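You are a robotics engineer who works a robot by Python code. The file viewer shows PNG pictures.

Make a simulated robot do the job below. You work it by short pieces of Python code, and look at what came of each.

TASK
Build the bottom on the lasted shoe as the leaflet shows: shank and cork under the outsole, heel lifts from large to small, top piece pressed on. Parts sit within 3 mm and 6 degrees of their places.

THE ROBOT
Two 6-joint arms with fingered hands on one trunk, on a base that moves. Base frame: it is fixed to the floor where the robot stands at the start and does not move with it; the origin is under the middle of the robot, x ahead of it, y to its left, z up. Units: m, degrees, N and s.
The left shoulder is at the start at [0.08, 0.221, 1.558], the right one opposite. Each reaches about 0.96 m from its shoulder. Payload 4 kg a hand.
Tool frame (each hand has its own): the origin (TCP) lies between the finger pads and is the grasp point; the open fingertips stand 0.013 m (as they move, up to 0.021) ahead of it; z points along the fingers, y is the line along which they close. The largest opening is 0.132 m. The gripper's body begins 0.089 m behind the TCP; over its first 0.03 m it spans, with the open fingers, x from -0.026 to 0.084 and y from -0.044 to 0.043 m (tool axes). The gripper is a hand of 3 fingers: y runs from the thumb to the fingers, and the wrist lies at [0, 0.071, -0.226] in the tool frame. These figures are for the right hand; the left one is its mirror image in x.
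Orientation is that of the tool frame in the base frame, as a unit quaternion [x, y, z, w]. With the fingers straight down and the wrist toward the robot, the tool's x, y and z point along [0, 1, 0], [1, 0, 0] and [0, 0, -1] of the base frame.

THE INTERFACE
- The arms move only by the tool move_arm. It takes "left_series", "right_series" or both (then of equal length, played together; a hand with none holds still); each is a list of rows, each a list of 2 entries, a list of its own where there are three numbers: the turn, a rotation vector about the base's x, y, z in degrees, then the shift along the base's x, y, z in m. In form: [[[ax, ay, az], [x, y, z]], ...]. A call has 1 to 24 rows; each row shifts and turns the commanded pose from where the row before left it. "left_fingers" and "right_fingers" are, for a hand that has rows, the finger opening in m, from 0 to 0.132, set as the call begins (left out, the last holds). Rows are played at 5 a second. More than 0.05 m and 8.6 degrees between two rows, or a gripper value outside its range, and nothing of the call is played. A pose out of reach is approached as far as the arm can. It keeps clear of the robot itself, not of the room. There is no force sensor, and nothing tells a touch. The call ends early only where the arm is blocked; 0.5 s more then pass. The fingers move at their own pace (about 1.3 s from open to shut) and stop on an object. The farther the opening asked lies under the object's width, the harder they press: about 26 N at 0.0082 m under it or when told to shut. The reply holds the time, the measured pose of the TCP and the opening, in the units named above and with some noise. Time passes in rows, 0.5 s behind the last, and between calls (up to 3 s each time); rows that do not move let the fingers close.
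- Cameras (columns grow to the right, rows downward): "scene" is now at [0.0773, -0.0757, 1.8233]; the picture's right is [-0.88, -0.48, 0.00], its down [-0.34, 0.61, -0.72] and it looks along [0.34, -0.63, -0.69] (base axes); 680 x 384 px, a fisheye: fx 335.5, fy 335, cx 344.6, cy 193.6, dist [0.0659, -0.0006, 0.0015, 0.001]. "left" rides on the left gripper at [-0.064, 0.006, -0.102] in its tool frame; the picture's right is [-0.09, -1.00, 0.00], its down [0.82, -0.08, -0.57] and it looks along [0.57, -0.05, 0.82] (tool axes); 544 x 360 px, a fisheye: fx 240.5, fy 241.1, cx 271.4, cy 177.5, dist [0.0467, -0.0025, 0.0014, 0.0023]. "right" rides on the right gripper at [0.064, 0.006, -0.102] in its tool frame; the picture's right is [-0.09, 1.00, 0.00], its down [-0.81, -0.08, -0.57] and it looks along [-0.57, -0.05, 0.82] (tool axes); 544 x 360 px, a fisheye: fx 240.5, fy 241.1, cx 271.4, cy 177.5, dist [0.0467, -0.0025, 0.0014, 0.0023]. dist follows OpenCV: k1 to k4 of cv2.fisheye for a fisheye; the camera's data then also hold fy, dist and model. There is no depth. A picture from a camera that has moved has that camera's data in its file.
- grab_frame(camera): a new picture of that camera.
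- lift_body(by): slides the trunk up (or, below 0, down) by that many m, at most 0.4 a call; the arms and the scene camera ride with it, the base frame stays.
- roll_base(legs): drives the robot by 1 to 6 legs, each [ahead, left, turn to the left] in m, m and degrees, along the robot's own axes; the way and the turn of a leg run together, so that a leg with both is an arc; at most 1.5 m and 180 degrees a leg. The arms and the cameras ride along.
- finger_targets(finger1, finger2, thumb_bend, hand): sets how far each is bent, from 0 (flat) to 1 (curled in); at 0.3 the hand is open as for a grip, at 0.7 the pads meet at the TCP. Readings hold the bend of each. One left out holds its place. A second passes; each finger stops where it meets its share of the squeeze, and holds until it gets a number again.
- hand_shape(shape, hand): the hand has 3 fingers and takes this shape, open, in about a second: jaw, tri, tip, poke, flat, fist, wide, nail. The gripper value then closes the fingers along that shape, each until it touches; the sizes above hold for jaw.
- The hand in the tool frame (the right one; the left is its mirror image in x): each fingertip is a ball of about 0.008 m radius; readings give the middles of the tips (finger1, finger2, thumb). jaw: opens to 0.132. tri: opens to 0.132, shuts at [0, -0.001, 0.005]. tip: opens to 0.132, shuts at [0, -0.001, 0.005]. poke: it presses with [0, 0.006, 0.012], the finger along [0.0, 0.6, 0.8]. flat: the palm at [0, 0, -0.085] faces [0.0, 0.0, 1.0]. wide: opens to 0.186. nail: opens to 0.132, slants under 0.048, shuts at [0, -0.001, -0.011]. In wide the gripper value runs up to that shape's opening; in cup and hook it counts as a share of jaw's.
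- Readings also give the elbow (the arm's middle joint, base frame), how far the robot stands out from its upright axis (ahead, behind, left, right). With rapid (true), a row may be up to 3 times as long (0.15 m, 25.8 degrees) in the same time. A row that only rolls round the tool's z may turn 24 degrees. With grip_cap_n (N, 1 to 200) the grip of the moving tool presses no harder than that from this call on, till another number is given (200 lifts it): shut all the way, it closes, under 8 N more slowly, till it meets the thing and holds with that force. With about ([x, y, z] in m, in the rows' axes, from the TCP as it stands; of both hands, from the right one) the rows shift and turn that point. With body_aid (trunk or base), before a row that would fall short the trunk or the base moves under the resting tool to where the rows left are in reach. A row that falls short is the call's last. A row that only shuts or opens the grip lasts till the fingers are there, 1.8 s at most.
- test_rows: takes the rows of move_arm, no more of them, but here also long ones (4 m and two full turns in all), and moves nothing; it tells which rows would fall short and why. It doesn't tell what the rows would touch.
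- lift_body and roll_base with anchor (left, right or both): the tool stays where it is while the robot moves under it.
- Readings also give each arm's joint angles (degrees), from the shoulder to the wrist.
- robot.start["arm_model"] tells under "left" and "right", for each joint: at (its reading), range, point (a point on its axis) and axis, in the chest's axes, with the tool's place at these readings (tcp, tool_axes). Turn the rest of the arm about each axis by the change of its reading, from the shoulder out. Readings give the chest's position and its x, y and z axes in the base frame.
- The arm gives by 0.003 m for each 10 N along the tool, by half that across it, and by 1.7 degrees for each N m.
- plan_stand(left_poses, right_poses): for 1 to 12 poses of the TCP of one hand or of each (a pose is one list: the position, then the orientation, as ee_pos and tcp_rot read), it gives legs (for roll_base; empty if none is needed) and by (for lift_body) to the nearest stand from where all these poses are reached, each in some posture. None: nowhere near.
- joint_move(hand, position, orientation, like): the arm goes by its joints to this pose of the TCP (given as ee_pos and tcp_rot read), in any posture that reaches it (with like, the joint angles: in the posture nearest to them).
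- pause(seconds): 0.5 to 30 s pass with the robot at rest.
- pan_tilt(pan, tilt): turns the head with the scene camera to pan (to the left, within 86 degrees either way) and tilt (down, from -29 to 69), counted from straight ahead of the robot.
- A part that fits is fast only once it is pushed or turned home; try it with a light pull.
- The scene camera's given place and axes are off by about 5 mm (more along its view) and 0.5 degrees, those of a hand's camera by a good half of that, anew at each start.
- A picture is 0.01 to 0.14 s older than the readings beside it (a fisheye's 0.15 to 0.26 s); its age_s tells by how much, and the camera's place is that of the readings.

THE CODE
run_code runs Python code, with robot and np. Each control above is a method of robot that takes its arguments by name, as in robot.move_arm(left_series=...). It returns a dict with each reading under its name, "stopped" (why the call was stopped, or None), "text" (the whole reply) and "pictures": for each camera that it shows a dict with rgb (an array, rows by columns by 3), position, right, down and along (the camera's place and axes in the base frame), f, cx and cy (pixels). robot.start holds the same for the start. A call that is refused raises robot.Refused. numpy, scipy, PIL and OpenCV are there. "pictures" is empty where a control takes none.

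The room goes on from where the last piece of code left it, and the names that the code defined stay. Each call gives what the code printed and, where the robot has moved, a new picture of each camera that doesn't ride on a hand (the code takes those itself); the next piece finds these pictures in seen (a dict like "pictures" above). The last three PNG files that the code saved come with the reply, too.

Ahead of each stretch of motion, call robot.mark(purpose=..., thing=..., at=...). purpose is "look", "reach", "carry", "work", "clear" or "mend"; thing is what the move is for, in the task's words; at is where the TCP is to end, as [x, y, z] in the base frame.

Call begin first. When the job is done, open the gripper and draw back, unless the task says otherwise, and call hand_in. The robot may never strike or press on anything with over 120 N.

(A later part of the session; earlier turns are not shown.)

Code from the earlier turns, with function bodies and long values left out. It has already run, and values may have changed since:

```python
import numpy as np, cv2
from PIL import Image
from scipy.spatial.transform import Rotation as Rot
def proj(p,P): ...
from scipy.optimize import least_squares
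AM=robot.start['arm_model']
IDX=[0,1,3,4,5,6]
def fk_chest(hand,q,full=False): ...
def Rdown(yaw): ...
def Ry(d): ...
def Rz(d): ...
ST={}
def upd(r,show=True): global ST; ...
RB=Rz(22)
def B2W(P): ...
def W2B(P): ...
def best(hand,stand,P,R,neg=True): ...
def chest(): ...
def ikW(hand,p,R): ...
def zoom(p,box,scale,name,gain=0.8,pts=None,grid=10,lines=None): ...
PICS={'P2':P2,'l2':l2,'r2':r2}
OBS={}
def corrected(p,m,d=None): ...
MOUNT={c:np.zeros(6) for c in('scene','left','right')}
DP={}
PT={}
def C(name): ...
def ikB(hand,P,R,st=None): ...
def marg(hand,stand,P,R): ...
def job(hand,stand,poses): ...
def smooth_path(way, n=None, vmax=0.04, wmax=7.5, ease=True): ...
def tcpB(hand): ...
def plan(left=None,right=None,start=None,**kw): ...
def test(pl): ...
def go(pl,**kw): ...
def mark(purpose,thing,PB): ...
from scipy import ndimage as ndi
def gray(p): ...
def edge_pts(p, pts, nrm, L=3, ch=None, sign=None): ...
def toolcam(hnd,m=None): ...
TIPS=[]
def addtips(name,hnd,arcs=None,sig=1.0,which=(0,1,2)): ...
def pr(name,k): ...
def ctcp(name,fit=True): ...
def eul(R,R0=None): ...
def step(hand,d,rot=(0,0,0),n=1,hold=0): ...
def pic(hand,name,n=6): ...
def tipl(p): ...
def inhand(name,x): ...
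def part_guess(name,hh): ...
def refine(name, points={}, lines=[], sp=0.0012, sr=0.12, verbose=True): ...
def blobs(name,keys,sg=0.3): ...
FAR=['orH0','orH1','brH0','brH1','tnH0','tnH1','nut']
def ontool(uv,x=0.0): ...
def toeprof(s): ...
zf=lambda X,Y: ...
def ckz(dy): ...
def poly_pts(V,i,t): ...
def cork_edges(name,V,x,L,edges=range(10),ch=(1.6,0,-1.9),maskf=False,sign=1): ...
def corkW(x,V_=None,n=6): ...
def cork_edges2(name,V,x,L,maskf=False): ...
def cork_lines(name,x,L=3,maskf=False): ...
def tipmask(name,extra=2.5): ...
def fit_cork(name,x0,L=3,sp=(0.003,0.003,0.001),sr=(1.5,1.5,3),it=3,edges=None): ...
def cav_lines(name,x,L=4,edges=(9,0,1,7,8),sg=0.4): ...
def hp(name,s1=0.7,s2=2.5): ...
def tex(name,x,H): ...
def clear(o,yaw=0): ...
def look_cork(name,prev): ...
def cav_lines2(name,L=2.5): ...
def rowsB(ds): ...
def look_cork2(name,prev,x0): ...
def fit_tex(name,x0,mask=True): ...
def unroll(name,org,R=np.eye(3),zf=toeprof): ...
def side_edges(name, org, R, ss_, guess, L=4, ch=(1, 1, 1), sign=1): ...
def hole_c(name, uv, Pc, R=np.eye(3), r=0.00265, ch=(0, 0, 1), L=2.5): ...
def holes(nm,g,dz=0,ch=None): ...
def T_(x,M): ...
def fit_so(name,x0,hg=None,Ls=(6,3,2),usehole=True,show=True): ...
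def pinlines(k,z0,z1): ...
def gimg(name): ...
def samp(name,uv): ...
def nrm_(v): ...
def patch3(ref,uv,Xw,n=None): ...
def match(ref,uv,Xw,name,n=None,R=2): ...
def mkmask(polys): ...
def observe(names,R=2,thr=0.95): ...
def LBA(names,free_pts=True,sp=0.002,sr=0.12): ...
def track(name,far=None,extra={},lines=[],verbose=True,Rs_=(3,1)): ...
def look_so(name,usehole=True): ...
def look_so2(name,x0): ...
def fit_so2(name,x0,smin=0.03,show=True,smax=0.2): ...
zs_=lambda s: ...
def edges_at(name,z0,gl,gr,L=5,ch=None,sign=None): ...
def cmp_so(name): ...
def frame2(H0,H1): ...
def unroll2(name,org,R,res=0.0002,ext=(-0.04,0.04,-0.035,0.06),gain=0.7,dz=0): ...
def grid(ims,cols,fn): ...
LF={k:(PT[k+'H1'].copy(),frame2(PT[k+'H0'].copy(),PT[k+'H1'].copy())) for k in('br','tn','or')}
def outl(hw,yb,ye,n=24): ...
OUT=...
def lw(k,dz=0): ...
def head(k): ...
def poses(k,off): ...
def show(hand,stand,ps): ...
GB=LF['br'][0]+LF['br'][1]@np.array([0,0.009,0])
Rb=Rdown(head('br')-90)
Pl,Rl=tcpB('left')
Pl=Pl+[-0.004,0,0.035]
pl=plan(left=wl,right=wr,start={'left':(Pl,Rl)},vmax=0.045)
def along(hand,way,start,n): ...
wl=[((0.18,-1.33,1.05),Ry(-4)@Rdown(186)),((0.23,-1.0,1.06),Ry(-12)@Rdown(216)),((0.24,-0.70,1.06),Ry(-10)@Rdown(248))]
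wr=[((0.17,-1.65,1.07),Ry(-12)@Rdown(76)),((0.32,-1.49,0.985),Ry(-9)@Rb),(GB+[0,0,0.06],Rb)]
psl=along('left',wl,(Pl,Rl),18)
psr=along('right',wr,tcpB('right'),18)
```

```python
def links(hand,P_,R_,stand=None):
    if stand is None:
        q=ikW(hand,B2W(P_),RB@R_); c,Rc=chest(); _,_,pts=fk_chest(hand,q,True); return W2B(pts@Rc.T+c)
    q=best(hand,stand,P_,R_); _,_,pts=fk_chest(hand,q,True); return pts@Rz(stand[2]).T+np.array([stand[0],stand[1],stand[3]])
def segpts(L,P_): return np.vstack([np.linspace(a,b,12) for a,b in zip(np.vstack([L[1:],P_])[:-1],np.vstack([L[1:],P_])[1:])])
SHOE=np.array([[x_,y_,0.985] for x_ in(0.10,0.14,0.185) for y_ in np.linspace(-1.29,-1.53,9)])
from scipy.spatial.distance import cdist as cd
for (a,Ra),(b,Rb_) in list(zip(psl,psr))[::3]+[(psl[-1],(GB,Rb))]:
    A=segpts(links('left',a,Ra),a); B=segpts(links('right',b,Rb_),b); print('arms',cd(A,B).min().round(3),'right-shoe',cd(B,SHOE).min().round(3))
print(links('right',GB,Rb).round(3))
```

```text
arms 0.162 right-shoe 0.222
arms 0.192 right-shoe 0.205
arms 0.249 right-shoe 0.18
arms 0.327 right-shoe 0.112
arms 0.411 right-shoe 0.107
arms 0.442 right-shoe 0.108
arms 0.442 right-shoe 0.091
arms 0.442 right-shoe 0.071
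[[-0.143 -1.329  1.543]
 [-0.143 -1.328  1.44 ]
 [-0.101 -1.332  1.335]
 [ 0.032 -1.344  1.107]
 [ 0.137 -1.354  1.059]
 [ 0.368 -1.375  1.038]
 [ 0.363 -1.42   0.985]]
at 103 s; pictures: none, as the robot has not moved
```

```python
mark('clear','outsole',Pl)
r=go({'left_series':rowsB([(-3,0,3),(-1,0,12),(0,0,20)])})
pl=plan(left=wl,right=wr,vmax=0.045)
mark('reach','brown heel lift',GB)
r=go(pl,left_fingers=0.07,right_fingers=0.078)
p=pic('right','r4',8)
zoom(p,(0,0,544,360),2.5,'a.png',grid=20,pts=[pr('r4',k) for k in FAR+['pin0t','pin1t','lfBR']],lines=tipl(p))
```

```text
stopped: None | t 103.9 | base [0.2074, -1.106, 22.7] | chest [0.2117, -1.1112, 1.4399]
  left [0.6779, -1.2934, 1.0233] [0.829, -0.56, -0.002, 0.001] w 0.1048 q [-69.6, 39.9, 0.0, 68.7, -36.8, -91.6, -117.6]
  right [0.6465, -1.68, 1.1] [-0.003, 1.0, -0.002, 0.002] w 0.1321 q [72.4, 20.2, 0.0, 117.0, -25.2, -102.8, -153.2]
  B left [ 0.144  -1.4532  1.0233] [[-0.012, 0.0596, 0.0048], [0.0126, 0.0596, 0.0042], [-0.0001, -0.0608, 0.0042]]
left rows 18 max [5.267 0.048] min margin 11.1 end q [  20.    5.    0.  128.  -25.  -95. -140.]
right rows 18 max [2.971 0.041] min margin 10.0 end q [  6.  21.   0.  75. -41. -95. -92.]
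stopped: None | t 109.0 | base [0.2074, -1.106, 22.7] | chest [0.2121, -1.108, 1.4404]
  left [0.4875, -0.5565, 1.0598] [0.996, 0.0, 0.08, -0.034] w 0.0698 q [19.8, 4.6, 0.0, 129.3, -25.7, -95.3, -140.4]
  right [0.8746, -1.2043, 0.8716] [-0.13, 0.991, 0.002, -0.002] w 0.0793 q [6.2, 20.2, 0.0, 75.7, -40.0, -95.5, -92.8]
  B left [ 0.2435 -0.6986  1.0598] [[-0.0121, 0.0427, 0.0051], [0.0119, 0.0429, 0.0048], [0.0002, -0.0443, 0.0044]]
  B right [ 0.3598 -1.4442  0.8716] [[0.012, 0.0475, 0.0054], [-0.0125, 0.047, 0.0064], [0.0, -0.0482, 0.005]]
at 109 s; pictures: scene, a.png
```

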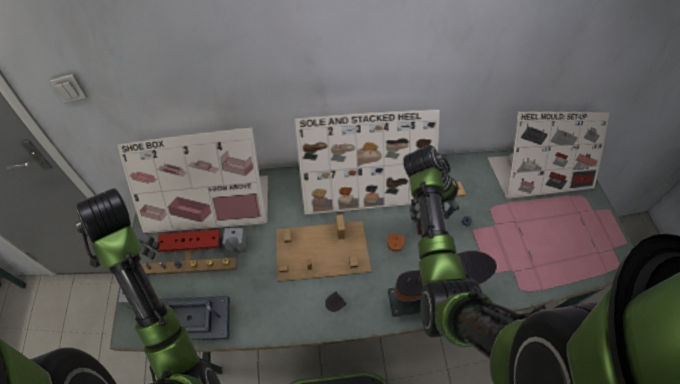

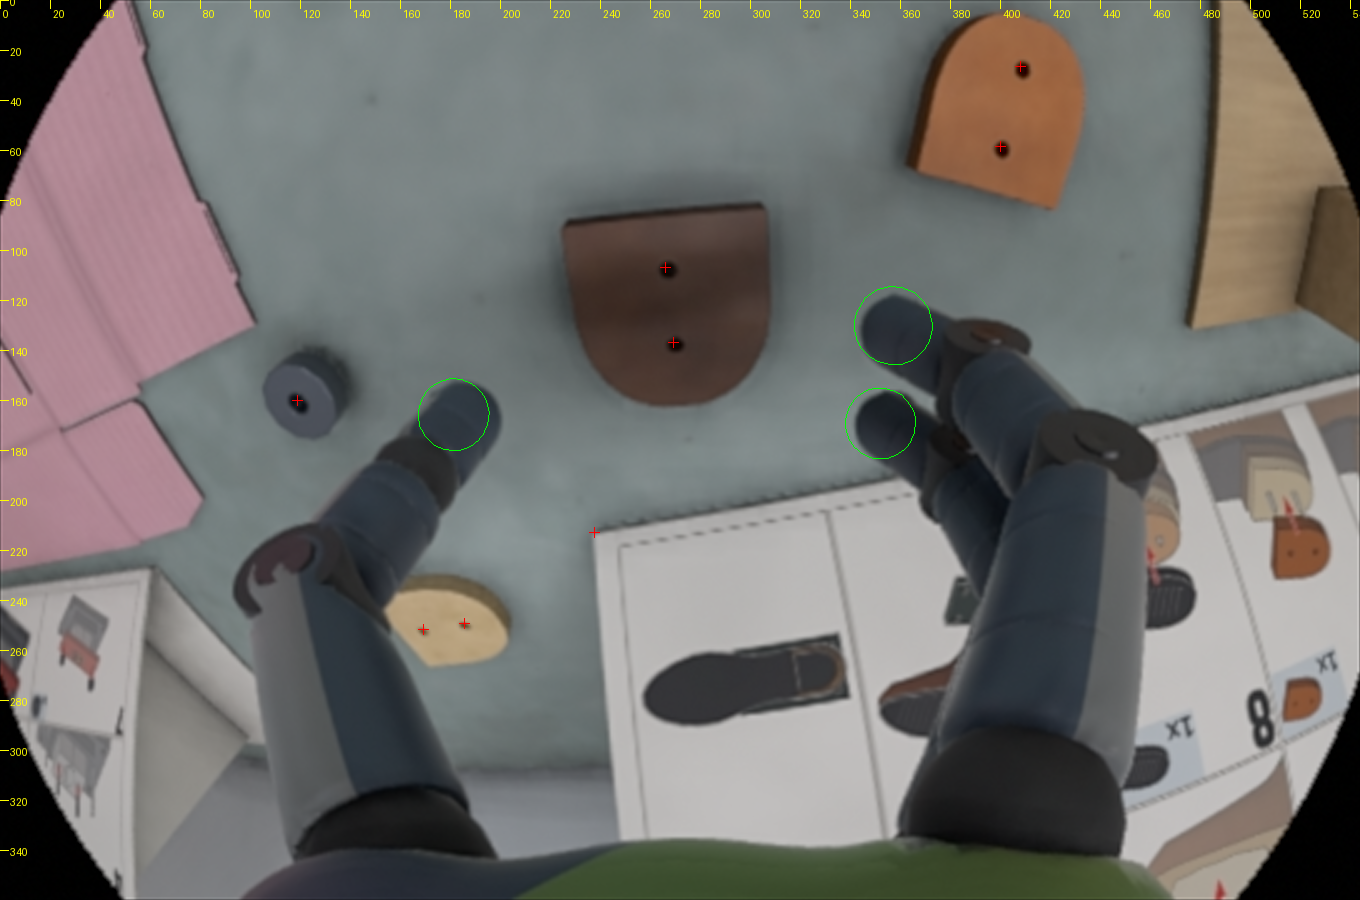

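```python
print(len(TIPS),[ (t[0],t[1].round(4).tolist(),t[2].round(1).tolist(),t[3]) for t in TIPS])
print(MOUNT['right'][:3]*1000,np.degrees(MOUNT['right'][3:]))
a=zoom(PICS['r4'],(155,135,225,205),10,None,gain=0.6,lines=tipl(PICS['r4'])); b=zoom(PICS['r4'],(325,105,395,195),8,None,gain=0.6,lines=tipl(PICS['r4']))
o=Image.new('RGB',(1260,720)); o.paste(a,(0,0)); o.paste(b,(700,0)); o.save('a.png')
```

```text
12 [('left', [-0.0127, 0.0313, 0.0052], [215.5, 140.3], 1.0), ('left', [0.0121, 0.0309, 0.0047], [216.6, 179.0], 1.0), ('left', [-0.0005, -0.0312, 0.004], [335.8, 171.6], 1.0), ('left', [-0.0125, 0.0236, 0.0056], [230.1, 141.1], 1.3), ('left', [0.0119, 0.0227, 0.0062], [230.2, 179.9], 1.3), ('left', [0.0009, -0.0242, 0.004], [322.1, 171.0], 1.3), ('left', [-0.012, 0.0744, 0.0045], [134.2, 138.7], 1.0), ('left', [0.0119, 0.0735, 0.0045], [142.7, 173.6], 1.0), ('left', [-0.0004, -0.0746, 0.0041], [406.7, 177.3], 1.0), ('left', [-0.012, 0.0744, 0.0045], [135.9, 136.0], 1.0), ('left', [0.0119, 0.0735, 0.0045], [143.1, 173.8], 1.0), ('left', [-0.0004, -0.0746, 0.0041], [406.8, 177.4], 1.0)]
[ 2.7733  1.4651 -1.9219] [ 0.1206 -0.1268  0.2185]
at 109 s; pictures: a.png
```

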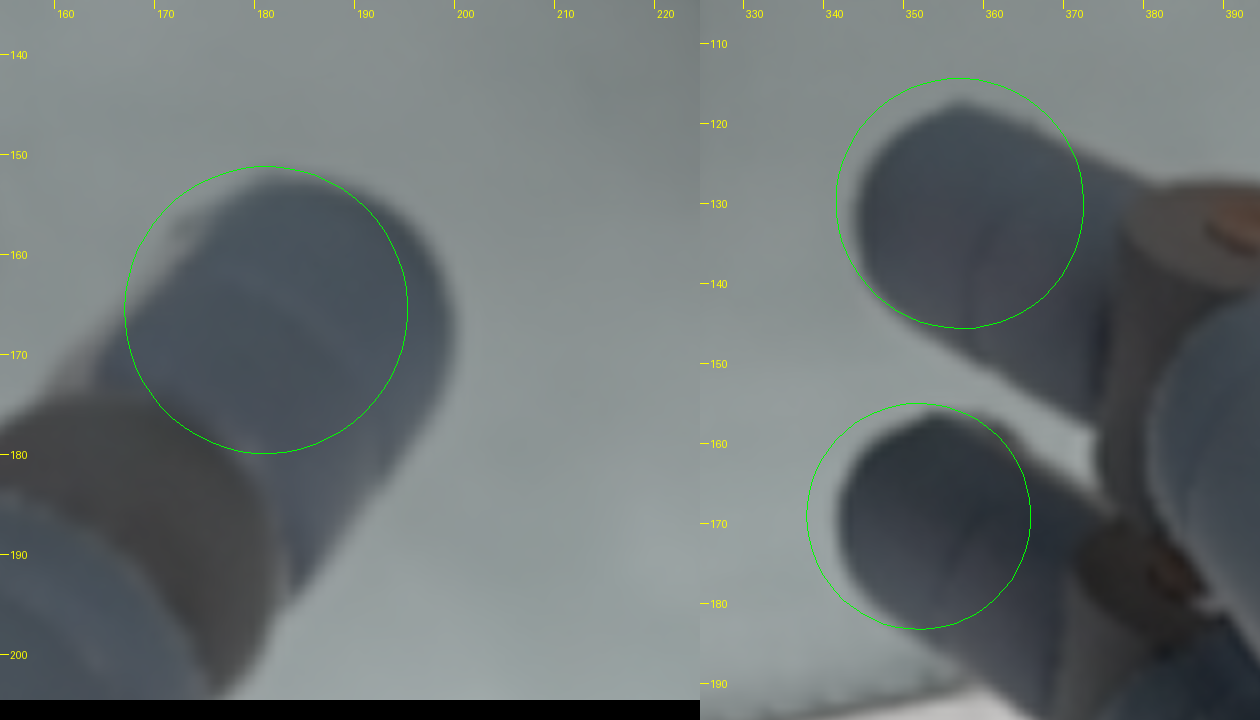

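```python
addtips('r4','right',[(100,265),(100,255),(-110,40)])
RO={'r2':{k:v for (n_,k),v in OBS.items() if n_=='r2' and k in PT},'r3':{k:v for (n_,k),v in OBS.items() if n_=='r3' and k in PT},'r4':blobs('r4',FAR[:-1])}
def calR(show=True):
    ns=list(RO); 
    def f(x):
        res=[x[:6]/np.r_[[0.003]*3,[np.radians(0.3)]*3]]; tc=toolcam('right',x[:6])
        res+=[(proj(tc,t)[0]-uv)/s_ for hn,t,uv,s_ in TIPS if hn=='right']
        for j,nm in enumerate(ns):
            d=x[6+6*j:12+6*j]; res+=[d[:3]/0.0011,d[3:]/np.radians(0.1)]; c=corrected(PICS[nm],x[:6],d)
            res+=[(proj(c,B2W(PT[k]))[0]-uv)/sg for k,(uv,sg) in RO[nm].items()]
        return np.concatenate(res)
    s=least_squares(f,np.r_[MOUNT['right'],np.zeros(6*len(ns))],x_scale=0.001,loss='soft_l1'); sd=np.sqrt(np.diag(np.linalg.inv(s.jac.T@s.jac)))
    MOUNT['right']=s.x[:6]
    for j,nm in enumerate(ns): DP[nm]=s.x[6+6*j:12+6*j]
    print('mount',(s.x[:3]*1000).round(1),np.degrees(s.x[3:6]).round(2),'+-',(sd[:3]*1000).round(1),np.degrees(sd[3:6]).round(2),{nm:(DP[nm][:3]*1000).round(1).tolist() for nm in ns})
    print([(proj(toolcam('right'),t)[0]-uv).round(1).tolist() for hn,t,uv,s_ in TIPS if hn=='right'])
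calR(); print({k:(pr('r4',k)-uv).round(2).tolist() for k,(uv,sg) in RO['r4'].items()})
P,R=ctcp('r4'); print(P,eul(R,Rb),tcpB('right')[0])
grid([unroll2('r4',*LF[k],res=0.00015,gain=0.55) for k in('br','or')],2,'a.png')
```

```text
r4 0 [0.012  0.0475 0.0054] [359.2853 132.7113] [2.2724 2.6833] 15.5 15.6
r4 1 [-0.0125  0.047   0.0064] [355.583  170.1147] [3.7126 1.0007] 14.1 14.1
r4 2 [ 0.     -0.0482  0.005 ] [184.6432 167.658 ] [3.4422 2.0963] 15.4 14.2
mount [ 1.   0.7 -2.1] [ 0.16 -0.03  0.26] +- [0.5 0.4 0.6] [0.1  0.1  0.09] {'r2': [0.8, 0.6, -0.1], 'r3': [1.2, 1.3, 0.3], 'r4': [0.7, 0.3, 0.2]}
[[0.5, -0.9], [-1.3, 0.5], [-0.8, -0.5]]
{'orH0': [0.08, -0.0], 'orH1': [-0.0, -0.01], 'brH0': [0.04, 0.06], 'brH1': [-0.24, -0.05], 'tnH0': [0.09, 0.04], 'tnH1': [0.15, -0.06]}
[ 0.36   -1.4436  0.8712] [ 0.35  0.21 -0.03] [ 0.3598 -1.4442  0.8716]
at 109 s; pictures: a.png
```

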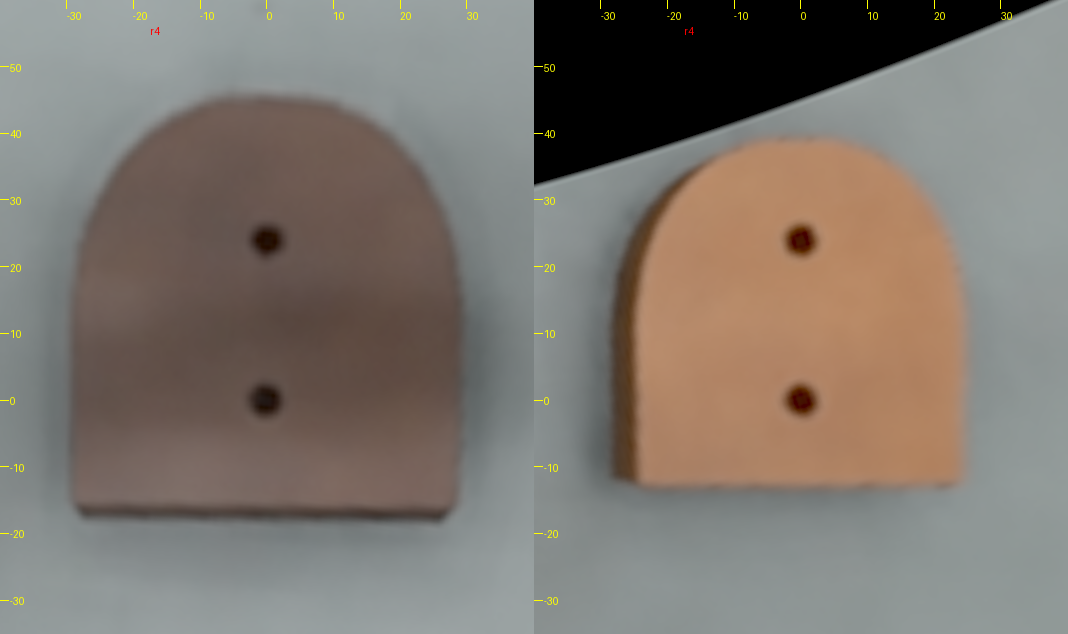

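```python
GB[2]=0.8138
r=go(plan(right=[(GB,Rb)],start={'right':(P,R)},vmax=0.016),right_fingers=0.071)
p=pic('right','r5',8)
def hole_pts(name,k,x=None,sg=0.25):
    R_=LF[k][1]; out={}
    for key in(k+'H0',k+'H1'):
        uv=pr(name,key); g=ndi.gaussian_filter(gray(PICS[name]),2); u,v=np.round(uv).astype(int); sub=g[v-8:v+9,u-8:u+9]; i,j=np.unravel_index(np.argmin(sub),sub.shape)
        c_,dia=hole_c(name,np.array([u-8+j,v-8+i],float),PT[key],R_,r=0.0023,ch=(1,0.5,0)); out[key]=(c_,sg); print(key,round(dia*1000,2),end=' ')
    return out
pts=hole_pts('r5','br'); refine('r5',pts,sp=0.002); pts.update(blobs('r5',['orH0','orH1','tnH0'])); refine('r5',pts,sp=0.002)
P,R=ctcp('r5'); print(P,eul(R,Rb),(P-LF['br'][0])@LF['br'][1])
zoom(p,(0,0,544,360),2.5,'a.png',grid=20,pts=[pr('r5',k) for k in FAR],lines=tipl(p)+[proj(C('r5'),B2W(lw('br')))])
```

```text
right rows 4 max [0.138 0.019] min margin 20.0 end q [  6.  22.   0.  63. -40. -87. -86.]
stopped: None | t 110.2 | base [0.2074, -1.106, 22.7] | chest [0.2121, -1.108, 1.4404]
  left [0.4876, -0.5562, 1.0601] [0.996, 0.0, 0.08, -0.034] w 0.0698 q [19.8, 4.7, 0.0, 129.3, -25.7, -95.3, -140.5]
  right [0.8738, -1.2051, 0.8161] [-0.13, 0.991, -0.002, 0.001] w 0.0707 q [6.0, 20.6, 0.0, 65.8, -40.3, -88.1, -86.2]
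  B right [ 0.3587 -1.4447  0.8161] [[0.0121, 0.043, 0.0054], [-0.0113, 0.0435, 0.0051], [-0.0007, -0.0437, 0.0055]]
brH0 4.7 brH1 4.7 r5 shift B mm [-0.35  0.75 -0.15] +- [0.56 0.33 0.94] rot [0.01 0.   0.03]
    {'brH0': [0.2, -0.0], 'brH1': [-0.2, 0.0]} []
r5 shift B mm [-0.25  0.67 -0.11] +- [0.25 0.36 0.24] rot [0.07 0.02 0.07]
    {'brH0': [0.0, -0.1], 'brH1': [-0.4, -0.1], 'orH0': [0.1, 0.1], 'orH1': [-0.0, 0.1], 'tnH0': [10.0, 0.1]} []
[ 0.3586 -1.4438  0.8157] [-0.18 -0.07 -0.08] [-0.0009  0.008   0.0074]
at 110 s; pictures: scene, a.png
```

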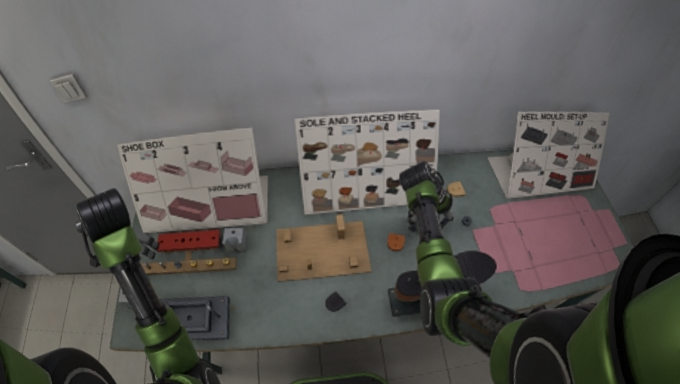

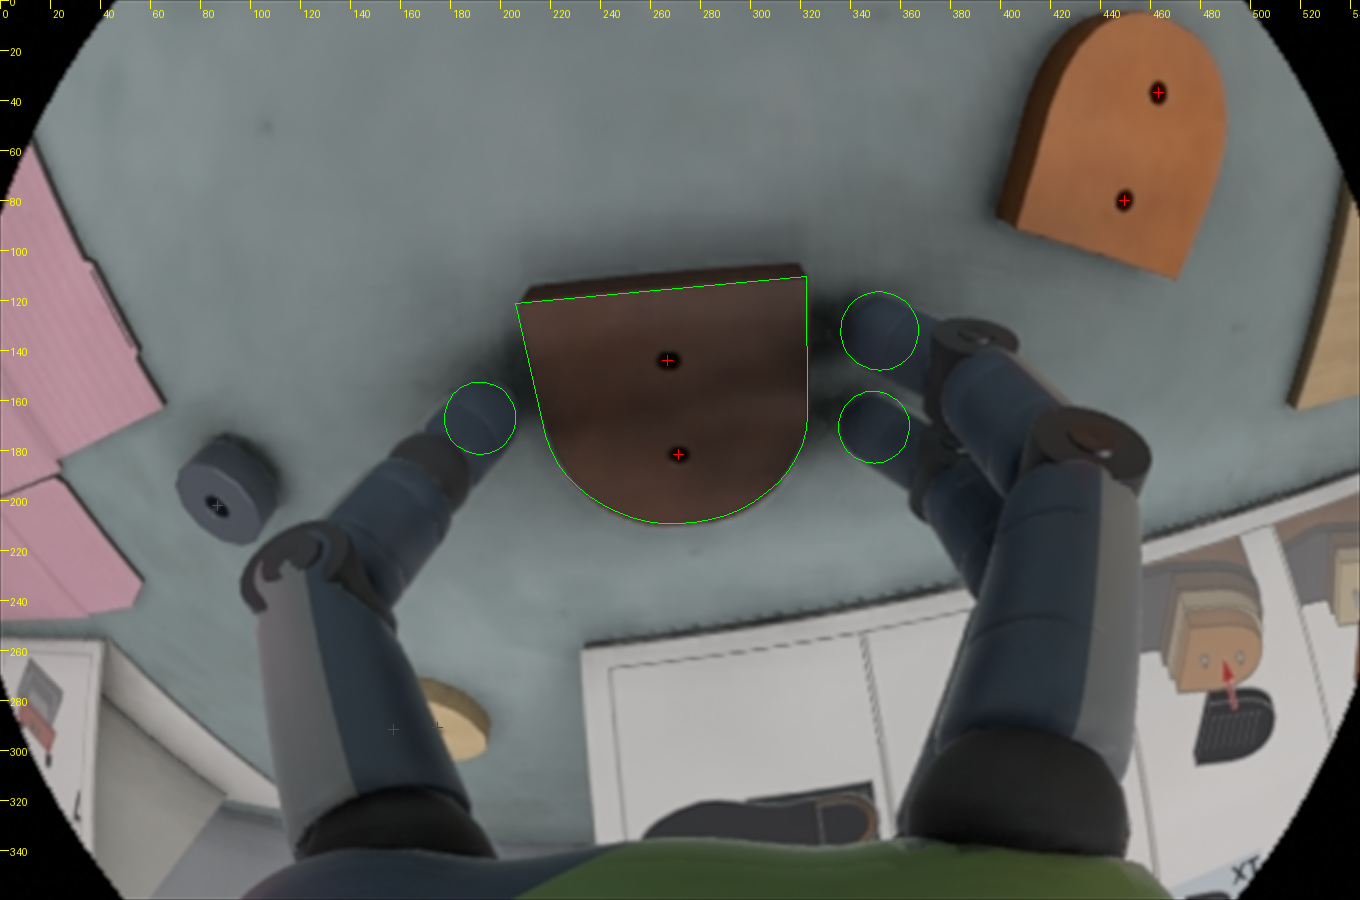

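```python
r=go(step('right',(0.0006,-0.0008,-0.0025),n=1))
p=pic('right','r6',8); DP['r6']=DP['r5'].copy()
pts=hole_pts('r6','br'); refine('r6',pts,sp=0.002,verbose=False); pts.update(blobs('r6',['orH0','orH1'])); refine('r6',pts,sp=0.002)
P,R=ctcp('r6'); print(P,eul(R,Rb),(P-LF['br'][0])@LF['br'][1],ST['right_bend'])
```

```text
stopped: None | t 110.8 | base [0.2074, -1.106, 22.7] | chest [0.2116, -1.1079, 1.4405]
  left [0.4873, -0.5561, 1.0603] [0.996, 0.0, 0.08, -0.034] w 0.0698 q [19.8, 4.7, 0.0, 129.2, -25.7, -95.3, -140.5]
  right [0.8743, -1.2053, 0.8146] [-0.131, 0.991, -0.001, 0.001] w 0.0711 q [6.1, 20.8, 0.0, 65.2, -40.2, -87.7, -86.1]
  B right [ 0.3591 -1.4451  0.8146] [[0.0121, 0.043, 0.0054], [-0.0113, 0.0435, 0.0051], [-0.0007, -0.0437, 0.0055]]
brH0 4.93 brH1 4.91 r6 shift B mm [ 0.12  0.86 -1.29] +- [0.27 0.3  0.22] rot [0.02 0.01 0.  ]
    {'brH0': [0.2, -0.1], 'brH1': [-0.2, 0.0], 'orH0': [0.0, 0.1], 'orH1': [-0.0, -0.0]} []
[ 0.3589 -1.4441  0.8133] [-0.17 -0.07 -0.06] [-0.0007  0.0084  0.005 ] [0.49, 0.49, 0.49]
at 111 s; pictures: scene
```

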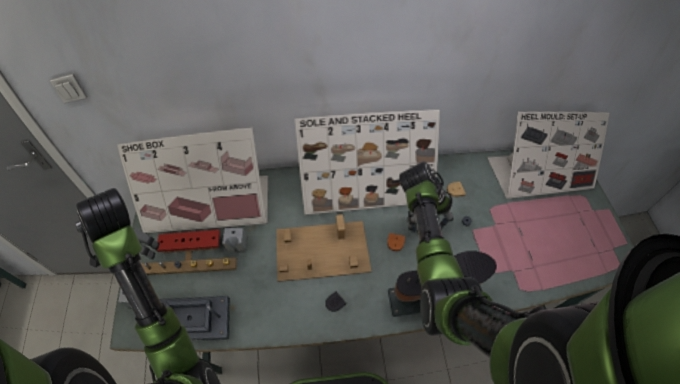

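```python
pl=step('right',(0,0,-0.0006),n=1,hold=4)
r=go(pl,right_fingers=0.0,grip_cap_n=20)
mark('carry','brown heel lift',(0.139,-1.324,0.958))
r=go({'right_series':rowsB([(0,0,4),(0,0,8),(-2,0,13)])})
p=pic('right','r7',8)
zoom(p,(160,80,390,250),6,'a.png',gain=0.55,lines=tipl(p))
```

```text
stopped: None | t 112.3 | base [0.2074, -1.106, 22.7] | chest [0.2116, -1.1077, 1.4404]
  left [0.4864, -0.5558, 1.0608] [0.996, 0.0, 0.08, -0.034] w 0.0698 q [19.8, 4.7, 0.0, 129.2, -25.7, -95.3, -140.4]
  right [0.875, -1.2056, 0.8141] [-0.13, 0.991, 0.0, 0.002] w 0.0537 q [6.2, 21.0, 0.0, 64.8, -40.0, -87.5, -86.0]
  B right [ 0.3597 -1.4456  0.8141] [[0.0118, 0.0385, 0.0055], [-0.0123, 0.037, 0.0051], [-0.0001, -0.0318, 0.0032]]
stopped: None | t 113.4 | base [0.2074, -1.1061, 22.7] | chest [0.2119, -1.108, 1.4404]
  left [0.4864, -0.5561, 1.0611] [0.996, 0.0, 0.08, -0.034] w 0.0698 q [19.8, 4.7, 0.0, 129.3, -25.7, -95.3, -140.5]
  right [0.8735, -1.2068, 0.8369] [-0.131, 0.991, -0.002, 0.002] w 0.0536 q [6.1, 19.9, 0.0, 70.2, -40.3, -90.9, -88.8]
  B right [ 0.3578 -1.4461  0.8369] [[0.012, 0.0371, 0.0053], [-0.0123, 0.037, 0.0051], [-0.0001, -0.0318, 0.0032]]
at 113 s; pictures: scene, a.png
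```

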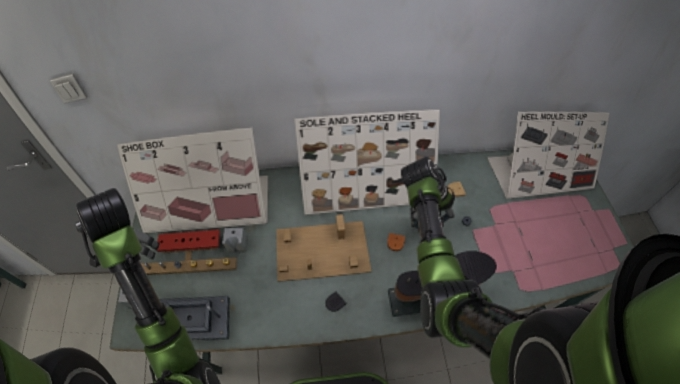

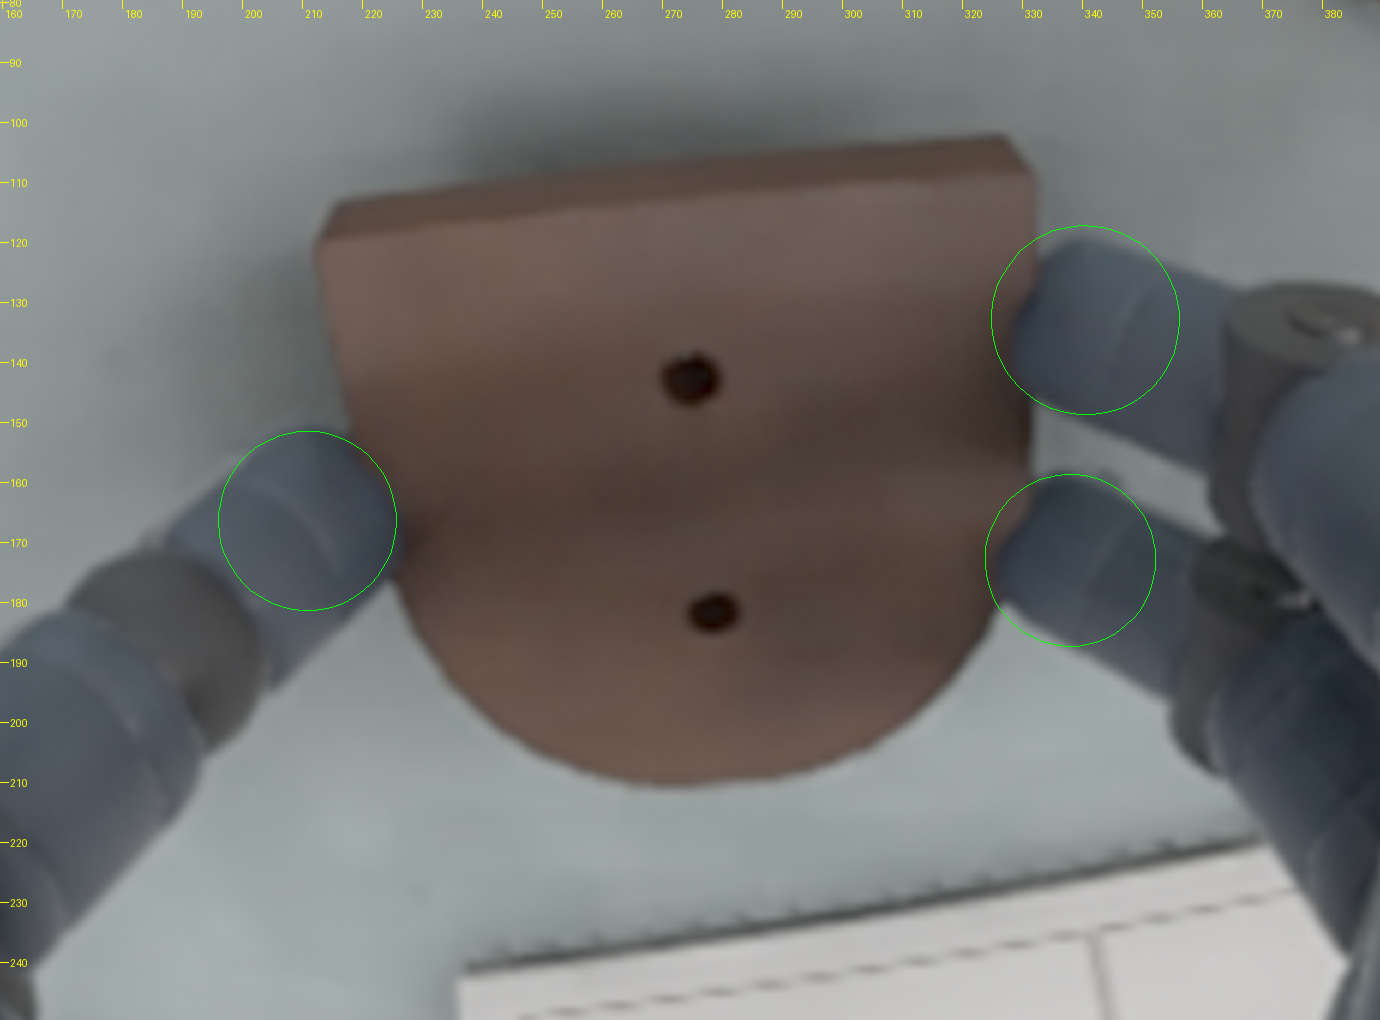

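```python
TH={'br':0.0098,'tn':0.0098,'or':0.0098,'tp':0.007}
def dense(k,ds=0.0015):
    O=OUT[k]; u=np.r_[0,np.cumsum(np.linalg.norm(np.diff(O,axis=0),axis=1))]; t=np.arange(ds/2,u[-1],ds); P_=np.c_[[np.interp(t,u,O[:,i]) for i in range(3)]].T
    d=np.c_[[np.interp(t+1e-4,u,O[:,i])-np.interp(t-1e-4,u,O[:,i]) for i in range(3)]].T; d/=np.linalg.norm(d,axis=1)[:,None]; n=np.c_[d[:,1],-d[:,0],0*t]
    ok=(np.linalg.norm(P_-O[0],axis=1)>0.002)&(np.linalg.norm(P_-O[-2],axis=1)>0.002); return P_[ok],n[ok]
MOD={k:dense(k) for k in OUT}
def fingermask(name,extra=3):
    p=PICS[name]; tc=toolcam(p['cam']); m=np.zeros((360,544),np.uint8)
    for t in p['st'][p['cam']+'_fingertips']:
        t=np.array(t); sg=np.sign(t[1])
        for a in np.linspace(0,0.035,12):
            q=t+a*np.array([0,sg*0.62,-0.78]); c=proj(tc,q)[0]; r_=(0.0085+a*0.07)/np.linalg.norm(q-tc['position'])*p['f']+extra; cv2.circle(m,(int(round(c[0])),int(round(c[1]))),int(round(r_)),255,-1)
    return lambda uv:(m[np.clip(np.round(uv[:,1]).astype(int),0,359),np.clip(np.round(uv[:,0]).astype(int),0,543)]==0)&(uv[:,1]>3)&(uv[:,1]<340)
CH={'br':(1,0,-1),'tn':(1,0,-1),'or':(1,0,-1),'tp':(-1,-1,0)}
def sil(k,name,x,L,thr=1.5,ch=None):
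    c=C(name); R_=Rot.from_rotvec(x[3:6]).as_matrix(); A,N=MOD[k]; A=A.copy(); o=(W2B(c['position'])-x[:3])@R_
    A[((o-A)*N).sum(1)>0,2]=-TH[k]
    uv=proj(c,B2W(T_(x,A))); tg=np.c_[-N[:,1],N[:,0],N[:,2]]; d=proj(c,B2W(T_(x,A+tg*0.0005)))-uv; d/=np.linalg.norm(d,axis=1)[:,None]; n=np.c_[d[:,1],-d[:,0]]
    n*=np.sign(((proj(c,B2W(T_(x,A+N*0.0005)))-uv)*n).sum(1))[:,None]
    q,st=edge_pts(PICS[name],uv,n,L,ch=CH[k] if ch is None else ch,sign=-1); ok=(st>thr)&fingermask(name)(uv)
    return A,q,n,ok
def fit_part(k,name,x0,holes=True,Ls=(6,3,2),prior=(0.005,0.1),ch=None,draw=None,sel=None):
    c=C(name); x=x0.copy(); HL_=np.array([[0,0.024,0],[0,0,0.]]); hs=None
    for it,L in enumerate(Ls):
        A,q,n,ok=sil(k,name,x,L,ch=ch)
        if sel is not None: ok&=sel(A)
        if holes and it>0:
            g=proj(c,B2W(T_(x,HL_))); hs=np.array([hole_c(name,g[j],T_(x,HL_[j])[0],Rot.from_rotvec(x[3:6]).as_matrix(),r=0.00235,ch=(1,0.5,0))[0] for j in(0,1)])
        f=lambda x:np.concatenate([((proj(c,B2W(T_(x,A[ok])))-q[ok])*n[ok]).sum(1)/0.6]+([((proj(c,B2W(T_(x,HL_)))-hs)/0.2).ravel()] if hs is not None else [])+[(x-x0)/np.array([prior[0]]*3+[prior[1]]*3)])
        s=least_squares(f,x,x_scale=0.001,loss='soft_l1'); x=s.x
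    sd=np.sqrt(np.diag(np.linalg.inv(s.jac.T@s.jac))); h=inhand(name,x)
    print(name,k,x[:3].round(4),np.degrees(x[3:]).round(2),'+-',(sd[:3]*1000).round(2),np.degrees(sd[3:]).round(2),'n',ok.sum(),'rms',np.sqrt(np.mean(s.fun[:-6]**2)).round(2),'| inhand',h[0],np.degrees(Rot.from_matrix(Rdown(180)@h[1]).as_rotvec()).round(2),None if hs is None else (proj(c,B2W(T_(x,HL_)))-hs).round(1).tolist())
    if draw: zoom(PICS[name],(170,80,380,260),6,draw,gain=0.55,lines=[proj(c,B2W(T_(x,OUT[k])))],pts=np.vstack([q[ok],pr(name,'pin0t'),pr(name,'pin1t')]))
    return x
def learn(k,names):
    x=np.r_[LF[k][0],Rot.from_matrix(LF[k][1]).as_rotvec()]; A0,N=MOD[k]; num=np.zeros(len(A0)); den=num*0+1e-6
    for nm in names:
        A,q,n,ok=sil(k,nm,x,3); c=C(nm); uv=proj(c,B2W(T_(x,A))); kk=((proj(c,B2W(T_(x,A+N*0.001)))-uv)*n).sum(1); e=((q-uv)*n).sum(1)/kk*0.001
        w=ok*kk**2*(A[:,2]==0); num+=w*e; den+=w
        print(nm,'bottom-edge offset mm',(e[ok&(A[:,2]<0)].mean()*1000).round(2) if (ok&(A[:,2]<0)).any() else None,'top-edge',(e[ok&(A[:,2]==0)].mean()*1000).round(2))
    e=ndi.gaussian_filter1d(num,1,mode='wrap')/ndi.gaussian_filter1d(den,1,mode='wrap'); print((e*1000).round(1)); MOD[k]=(A0+N*e[:,None],N); return x
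xb0=learn('br',['r4','r5','r6'])
x=fit_part('br','r6',xb0); hb=inhand('r6',x)
refine('r7',blobs('r7',['orH0','orH1']),sp=0.002,verbose=False)
x=fit_part('br','r7',part_guess('r7',hb)+[0,0.003,0,0,0,0],draw='a.png'); hb=inhand('r7',x)
```

```text
r4 bottom-edge offset mm -0.87 top-edge 0.06
r5 bottom-edge offset mm -0.19 top-edge 0.12
r6 bottom-edge offset mm -0.15 top-edge 0.08
[-0.3 -0.3 -0.3 -0.3 -0.2 -0.2 -0.1 -0.1 -0.1 -0.2 -0.2 -0.2 -0.1 -0.1 -0.  -0.  -0.1 -0.1 -0.2 -0.4 -0.5 -0.6 -0.6 -0.6 -0.5 -0.5 -0.5 -0.5 -0.4 -0.3 -0.2
 -0.1 -0.   0.1  0.3  0.4  0.5  0.6  0.7  0.7  0.8  0.8  0.8  0.8  0.8  0.8  0.7  0.6  0.4  0.3  0.3  0.3  0.4  0.5  0.7  0.8  0.8  0.8  0.8  0.8  0.8  0.7
  0.7  0.6  0.5  0.4  0.3  0.2  0.1 -0.1 -0.2 -0.3 -0.4 -0.5 -0.5 -0.6 -0.5 -0.5 -0.5 -0.5 -0.4 -0.3 -0.1  0.   0.1  0.1  0.   0.   0.   0.1  0.1  0.1  0.1
  0.1  0.1  0.2  0.3  0.4  0.3  0.3  0.3  0.3  0.3  0.3  0.3  0.3  0.   0.   0.   0.   0.   0.   0.   0.   0.   0.   0.   0.   0.   0.   0.   0.   0.   0.
  0.   0.   0.   0.   0.   0.   0.   0.   0.   0.  -0.3 -0.3 -0.3 -0.3]
r6 br [ 0.3507 -1.4439  0.8083] [  0.26   0.52 -97.39] +- [0.08 0.08 0.18] [0.35 0.37 0.17] n 138 rms 0.38 | inhand [ 0.0082 -0.0007  0.005 ] [-0.28  0.64 -0.41] [[-0.2, 0.0], [-0.3, 0.3]]
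r7 br [ 0.3491 -1.4415  0.8308] [ -1.65  -0.71 -96.99] +- [0.11 0.12 0.31] [0.44 0.39 0.2 ] n 99 rms 0.43 | inhand [0.01   0.0034 0.0036] [-0.72 -1.19 -0.04] [[-0.2, -0.2], [-0.2, 0.2]]
at 113 s; pictures: a.png
```

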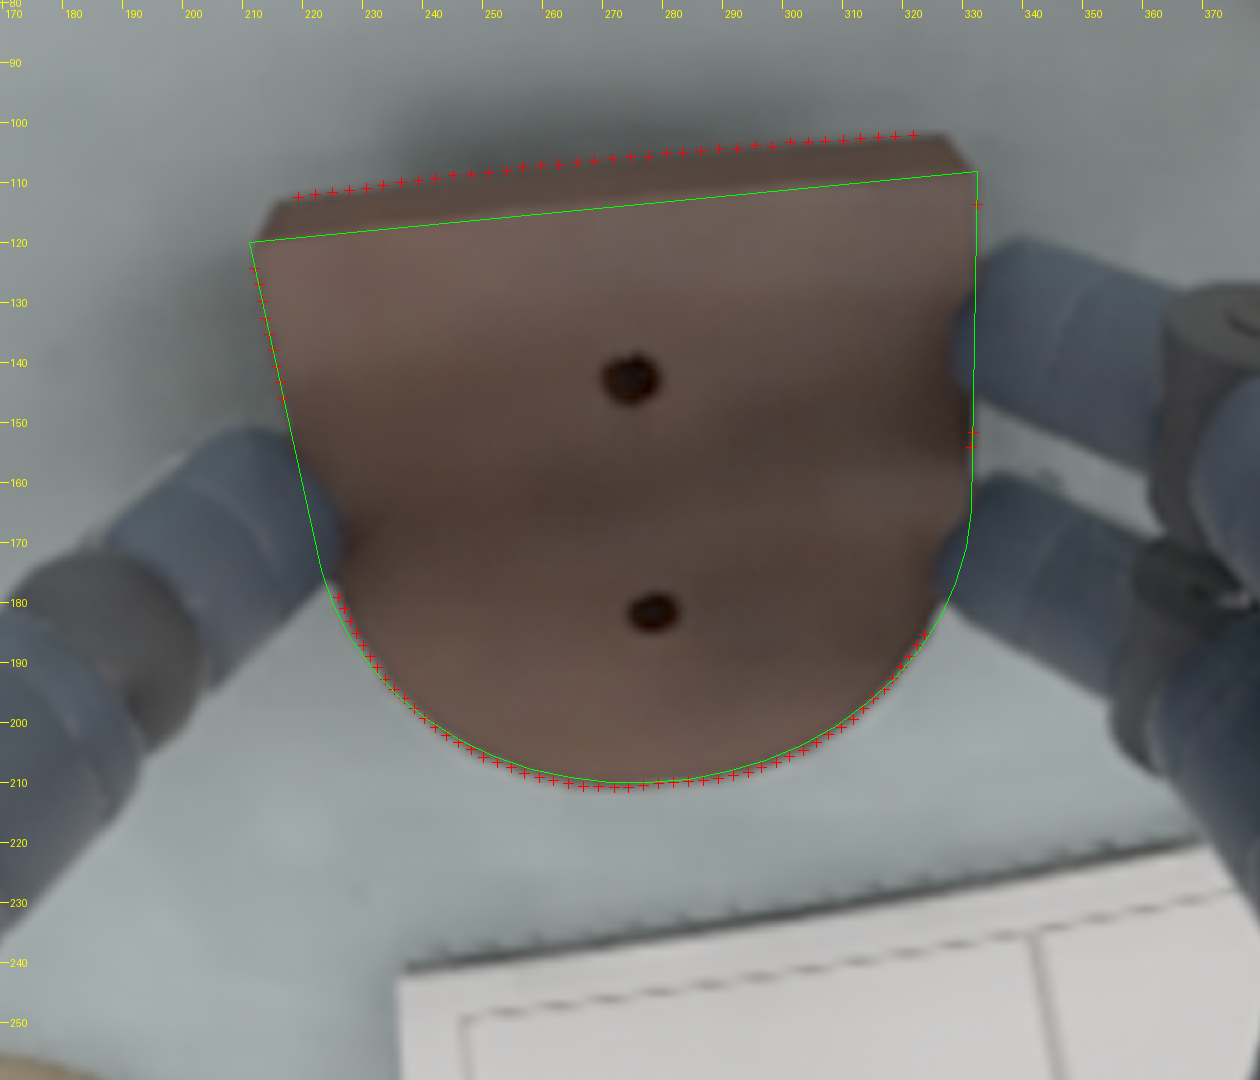

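```python
for Y in(-1.47,-1.50,-1.53):
  for X in(-0.219,):
    print(X,Y); st=(X,Y,0.6,1.44); ps=poses('tn',-90); ps[3]=(ps[3][0]-[0,0,0.02],ps[3][1]); show('right',st,ps)
res=[]
for Xh in(0.2,0.24,0.28):
  for Yh in(-1.42,-1.39,-1.36):
    for yw in(120,135,150,160):
      for ln in(0,-8):
        res.append((job('right',(-0.219,-1.103,0.6,1.44),[(np.array([Xh,Yh,1.0]),Ry(ln)@Rdown(yw))]),min(job('right',(-0.219,Y,0.6,1.44),[(np.array([Xh,Yh,1.0]),Ry(ln)@Rdown(yw))]) for Y in(-1.103,-1.2,-1.3,-1.4,-1.5)),Xh,Yh,yw,ln))
res.sort(key=lambda v:-v[1]); print(np.array(res[:12]).round(2))
for P_,R_ in(((0.17,-0.53,1.06),Ry(-6)@Rdown(268)),((0.15,-0.5,1.06),Rdown(275))): print(ikB('left',np.array(P_),R_))
```

```text
-0.219 -1.47
    [ 0.49  -1.591  0.812] 184 1.7 [  -9.   35.   42.   -6.  -36. -170.]
    [ 0.49  -1.591  0.892] 184 -0.6 [  -9.   31.   62.   -5.  -53. -173.]
    [ 0.314 -1.459  1.   ] 182 16.9 [ -30.   15.  105.  -18.  -84. -155.]
    [ 0.139 -1.327  1.   ] 180 18.1 [ -59.   11.  111.  -34.  -97. -132.]
    [ 0.139 -1.327  0.966] 180 22.6 [ -59.    9.  107.  -34.  -92. -129.]
-0.219 -1.5
    [ 0.49  -1.591  0.812] 184 6.8 [ -12.   36.   39.  -10.  -35. -165.]
    [ 0.49  -1.591  0.892] 184 3.2 [ -12.   32.   60.   -7.  -52. -169.]
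    [ 0.314 -1.459  1.   ] 182 19.8 [ -33.   17.  102.  -20.  -84. -152.]
    [ 0.139 -1.327  1.   ] 180 18.3 [ -61.   14.  106.  -35.  -97. -130.]
    [ 0.139 -1.327  0.966] 180 22.7 [ -61.   12.  102.  -35.  -92. -127.]
-0.219 -1.53
    [ 0.49  -1.591  0.812] 184 9.0 [ -15.   39.   34.  -14.  -34. -160.]
    [ 0.49  -1.591  0.892] 184 7.0 [ -15.   33.   57.  -10.  -52. -165.]
    [ 0.314 -1.459  1.   ] 182 22.7 [ -36.   19.   98.  -22.  -83. -149.]
    [ 0.139 -1.327  1.   ] 180 18.8 [ -63.   18.  100.  -36.  -96. -128.]
    [ 0.139 -1.327  0.966] 180 23.0 [ -63.   16.   97.  -35.  -92. -125.]
[[ 19.37  18.75   0.28  -1.36 150.    -8.  ]
 [ 15.08  15.08   0.28  -1.39 150.    -8.  ]
 [ 15.99  15.04   0.24  -1.36 150.    -8.  ]
 [ 16.34  15.02   0.28  -1.36 150.     0.  ]
 [ 14.42  14.42   0.24  -1.39 150.    -8.  ]
 [ 12.56  12.56   0.28  -1.39 150.     0.  ]
 [ 16.08  11.3    0.24  -1.36 150.     0.  ]
 [ 11.85  11.26   0.24  -1.39 150.     0.  ]
 [ 24.25  10.91   0.28  -1.42 135.    -8.  ]
 [ 10.77  10.77   0.28  -1.42 150.    -8.  ]
 [ 10.67  10.67   0.2   -1.39 150.    -8.  ]
 [ 23.78  10.45   0.28  -1.39 135.    -8.  ]]
([44.0, 14.0, 0.0, 118.0, -23.0, -96.0, -144.0], np.float64(18.7))
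([45.0, 18.0, 0.0, 112.0, -29.0, -99.0, -144.0], np.float64(15.5))
at 113 s; pictures: none, as the robot has not moved
```

```python
Rm=Ry(-6)@Rdown(150)
pl=plan(right=[((0.33,-1.425,0.92),Ry(-3)@Rdown(105)),((0.25,-1.37,1.0),Rm)],left=[((0.17,-0.53,1.06),Ry(-6)@Rdown(268))],vmax=0.035); test(pl)
r=go(pl)
x_,y_,hd=ST['robot x, y, heading']; d=Rz(-hd)@(B2W([-0.222,-1.52,0])-np.array([x_,y_,0]))
r=upd(robot.roll_base(legs=[[float(d[0]),float(d[1]),0]],anchor='right')); print(W2B([*ST['robot x, y, heading'][:2],0]),tcpB('right')[0],tcpB('left')[0]); print(r['text'][-400:])
```

```text
left rows 10 max [2.487 0.022] min margin 18.6 end q [  44.   14.    0.  118.  -23.  -96. -144.]
right rows 10 max [8.21  0.033] min margin 17.5 end q [   2.   -6.    0.  129.  -18.  -81. -154.]
every row is in reach
left fingertips at the last pose, as now bent (base frame): [[0.359, -0.474, 1.053], [0.382, -0.466, 1.056], [0.34, -0.388, 1.056]]
right fingertips at the last pose, as now bent (base frame): [[0.707, -1.183, 0.992], [0.71, -1.159, 0.993], [0.776, -1.181, 1.001]]
stopped: None | t 116.5 | base [0.2074, -1.106, 22.7] | chest [0.2101, -1.1065, 1.4405]
  left [0.3552, -0.4308, 1.0593] [0.983, 0.175, 0.051, -0.009] w 0.0698 q [44.1, 13.0, 0.0, 119.2, -22.6, -97.2, -144.4]
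  right [0.7449, -1.1756, 1.0018] [-0.654, 0.755, -0.016, 0.048] w 0.0536 q [2.2, -6.1, 0.0, 129.6, -18.1, -81.8, -154.5]
  B left [ 0.168  -0.5325  1.0593] [[-0.0121, 0.0427, 0.0051], [0.0119, 0.0429, 0.0048], [0.0002, -0.0443, 0.0044]]
  B right [ 0.2503 -1.369   1.0018] [[0.012, 0.0371, 0.0053], [-0.0123, 0.037, 0.0051], [-0.0001, -0.0318, 0.0032]]
stopped: None | t 125.0 | base [0.3565, -1.4908, 22.7] | chest [0.3627, -1.4871, 1.4408]
  left [0.5105, -0.813, 1.0592] [0.984, 0.173, 0.052, -0.008] w 0.0698 q [44.0, 12.9, 0.0, 119.4, -22.7, -97.2, -144.4]
  right [0.743, -1.1716, 1.0013] [-0.653, 0.756, -0.017, 0.047] w 0.0529 q [-52.6, 23.2, 0.0, 91.8, -45.4, -101.0, -110.3]
[-0.2279 -1.5158  0.    ] [ 0.25   -1.3646  1.0013] [ 0.1688 -0.945   1.0592]
]
right_joint angles: [-52.6, 23.2, 0.0, 91.8, -45.4, -101.0, -110.3]
right_elbow: [0.5703, -1.4895, 1.1096]
trunk travel left (down, up): [-0.693, 0.147]
robot x, y, heading: [0.3565, -1.4908, 22.7]
stands out: [0.536, 0.29, 0.645, 0.319]
chest position: [0.3627, -1.4871, 1.4408]
chest axes: [[0.9238, 0.3828, -0.002], [-0.3828, 0.9238, -0.0016], [0.0013, 0.0022, 1.0]]
head pan, tilt: [-8.0, 53.9]
at 125 s; pictures: scene
```

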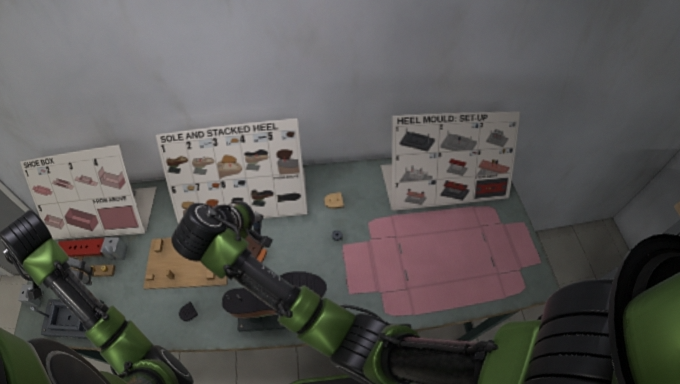

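```python
FAR=['orH0','orH1','tnH0','tnH1','nut']
p=pic('right','r8',8)
x=fit_part('br','r8',part_guess('r8',hb),draw='b.png')
zoom(p,(0,0,544,360),2.5,'a.png',grid=20,pts=[pr('r8',k) for k in ['orH0','orH1','pin0t','pin1t','tpA','tpB','trNR','trNL','lfBL','boltNL']])
```

```text
r8 br [ 0.2415 -1.3747  1.0017] [  1.67   0.93 -32.3 ] +- [0.24 0.18 0.45] [0.51 0.77 0.33] n 70 rms 1.37 | inhand [ 0.0126  0.0023 -0.0015] [-1.53  6.3  -2.02] [[-1.2, 1.1], [0.3, -0.1]]
at 125 s; pictures: b.png, a.png
```

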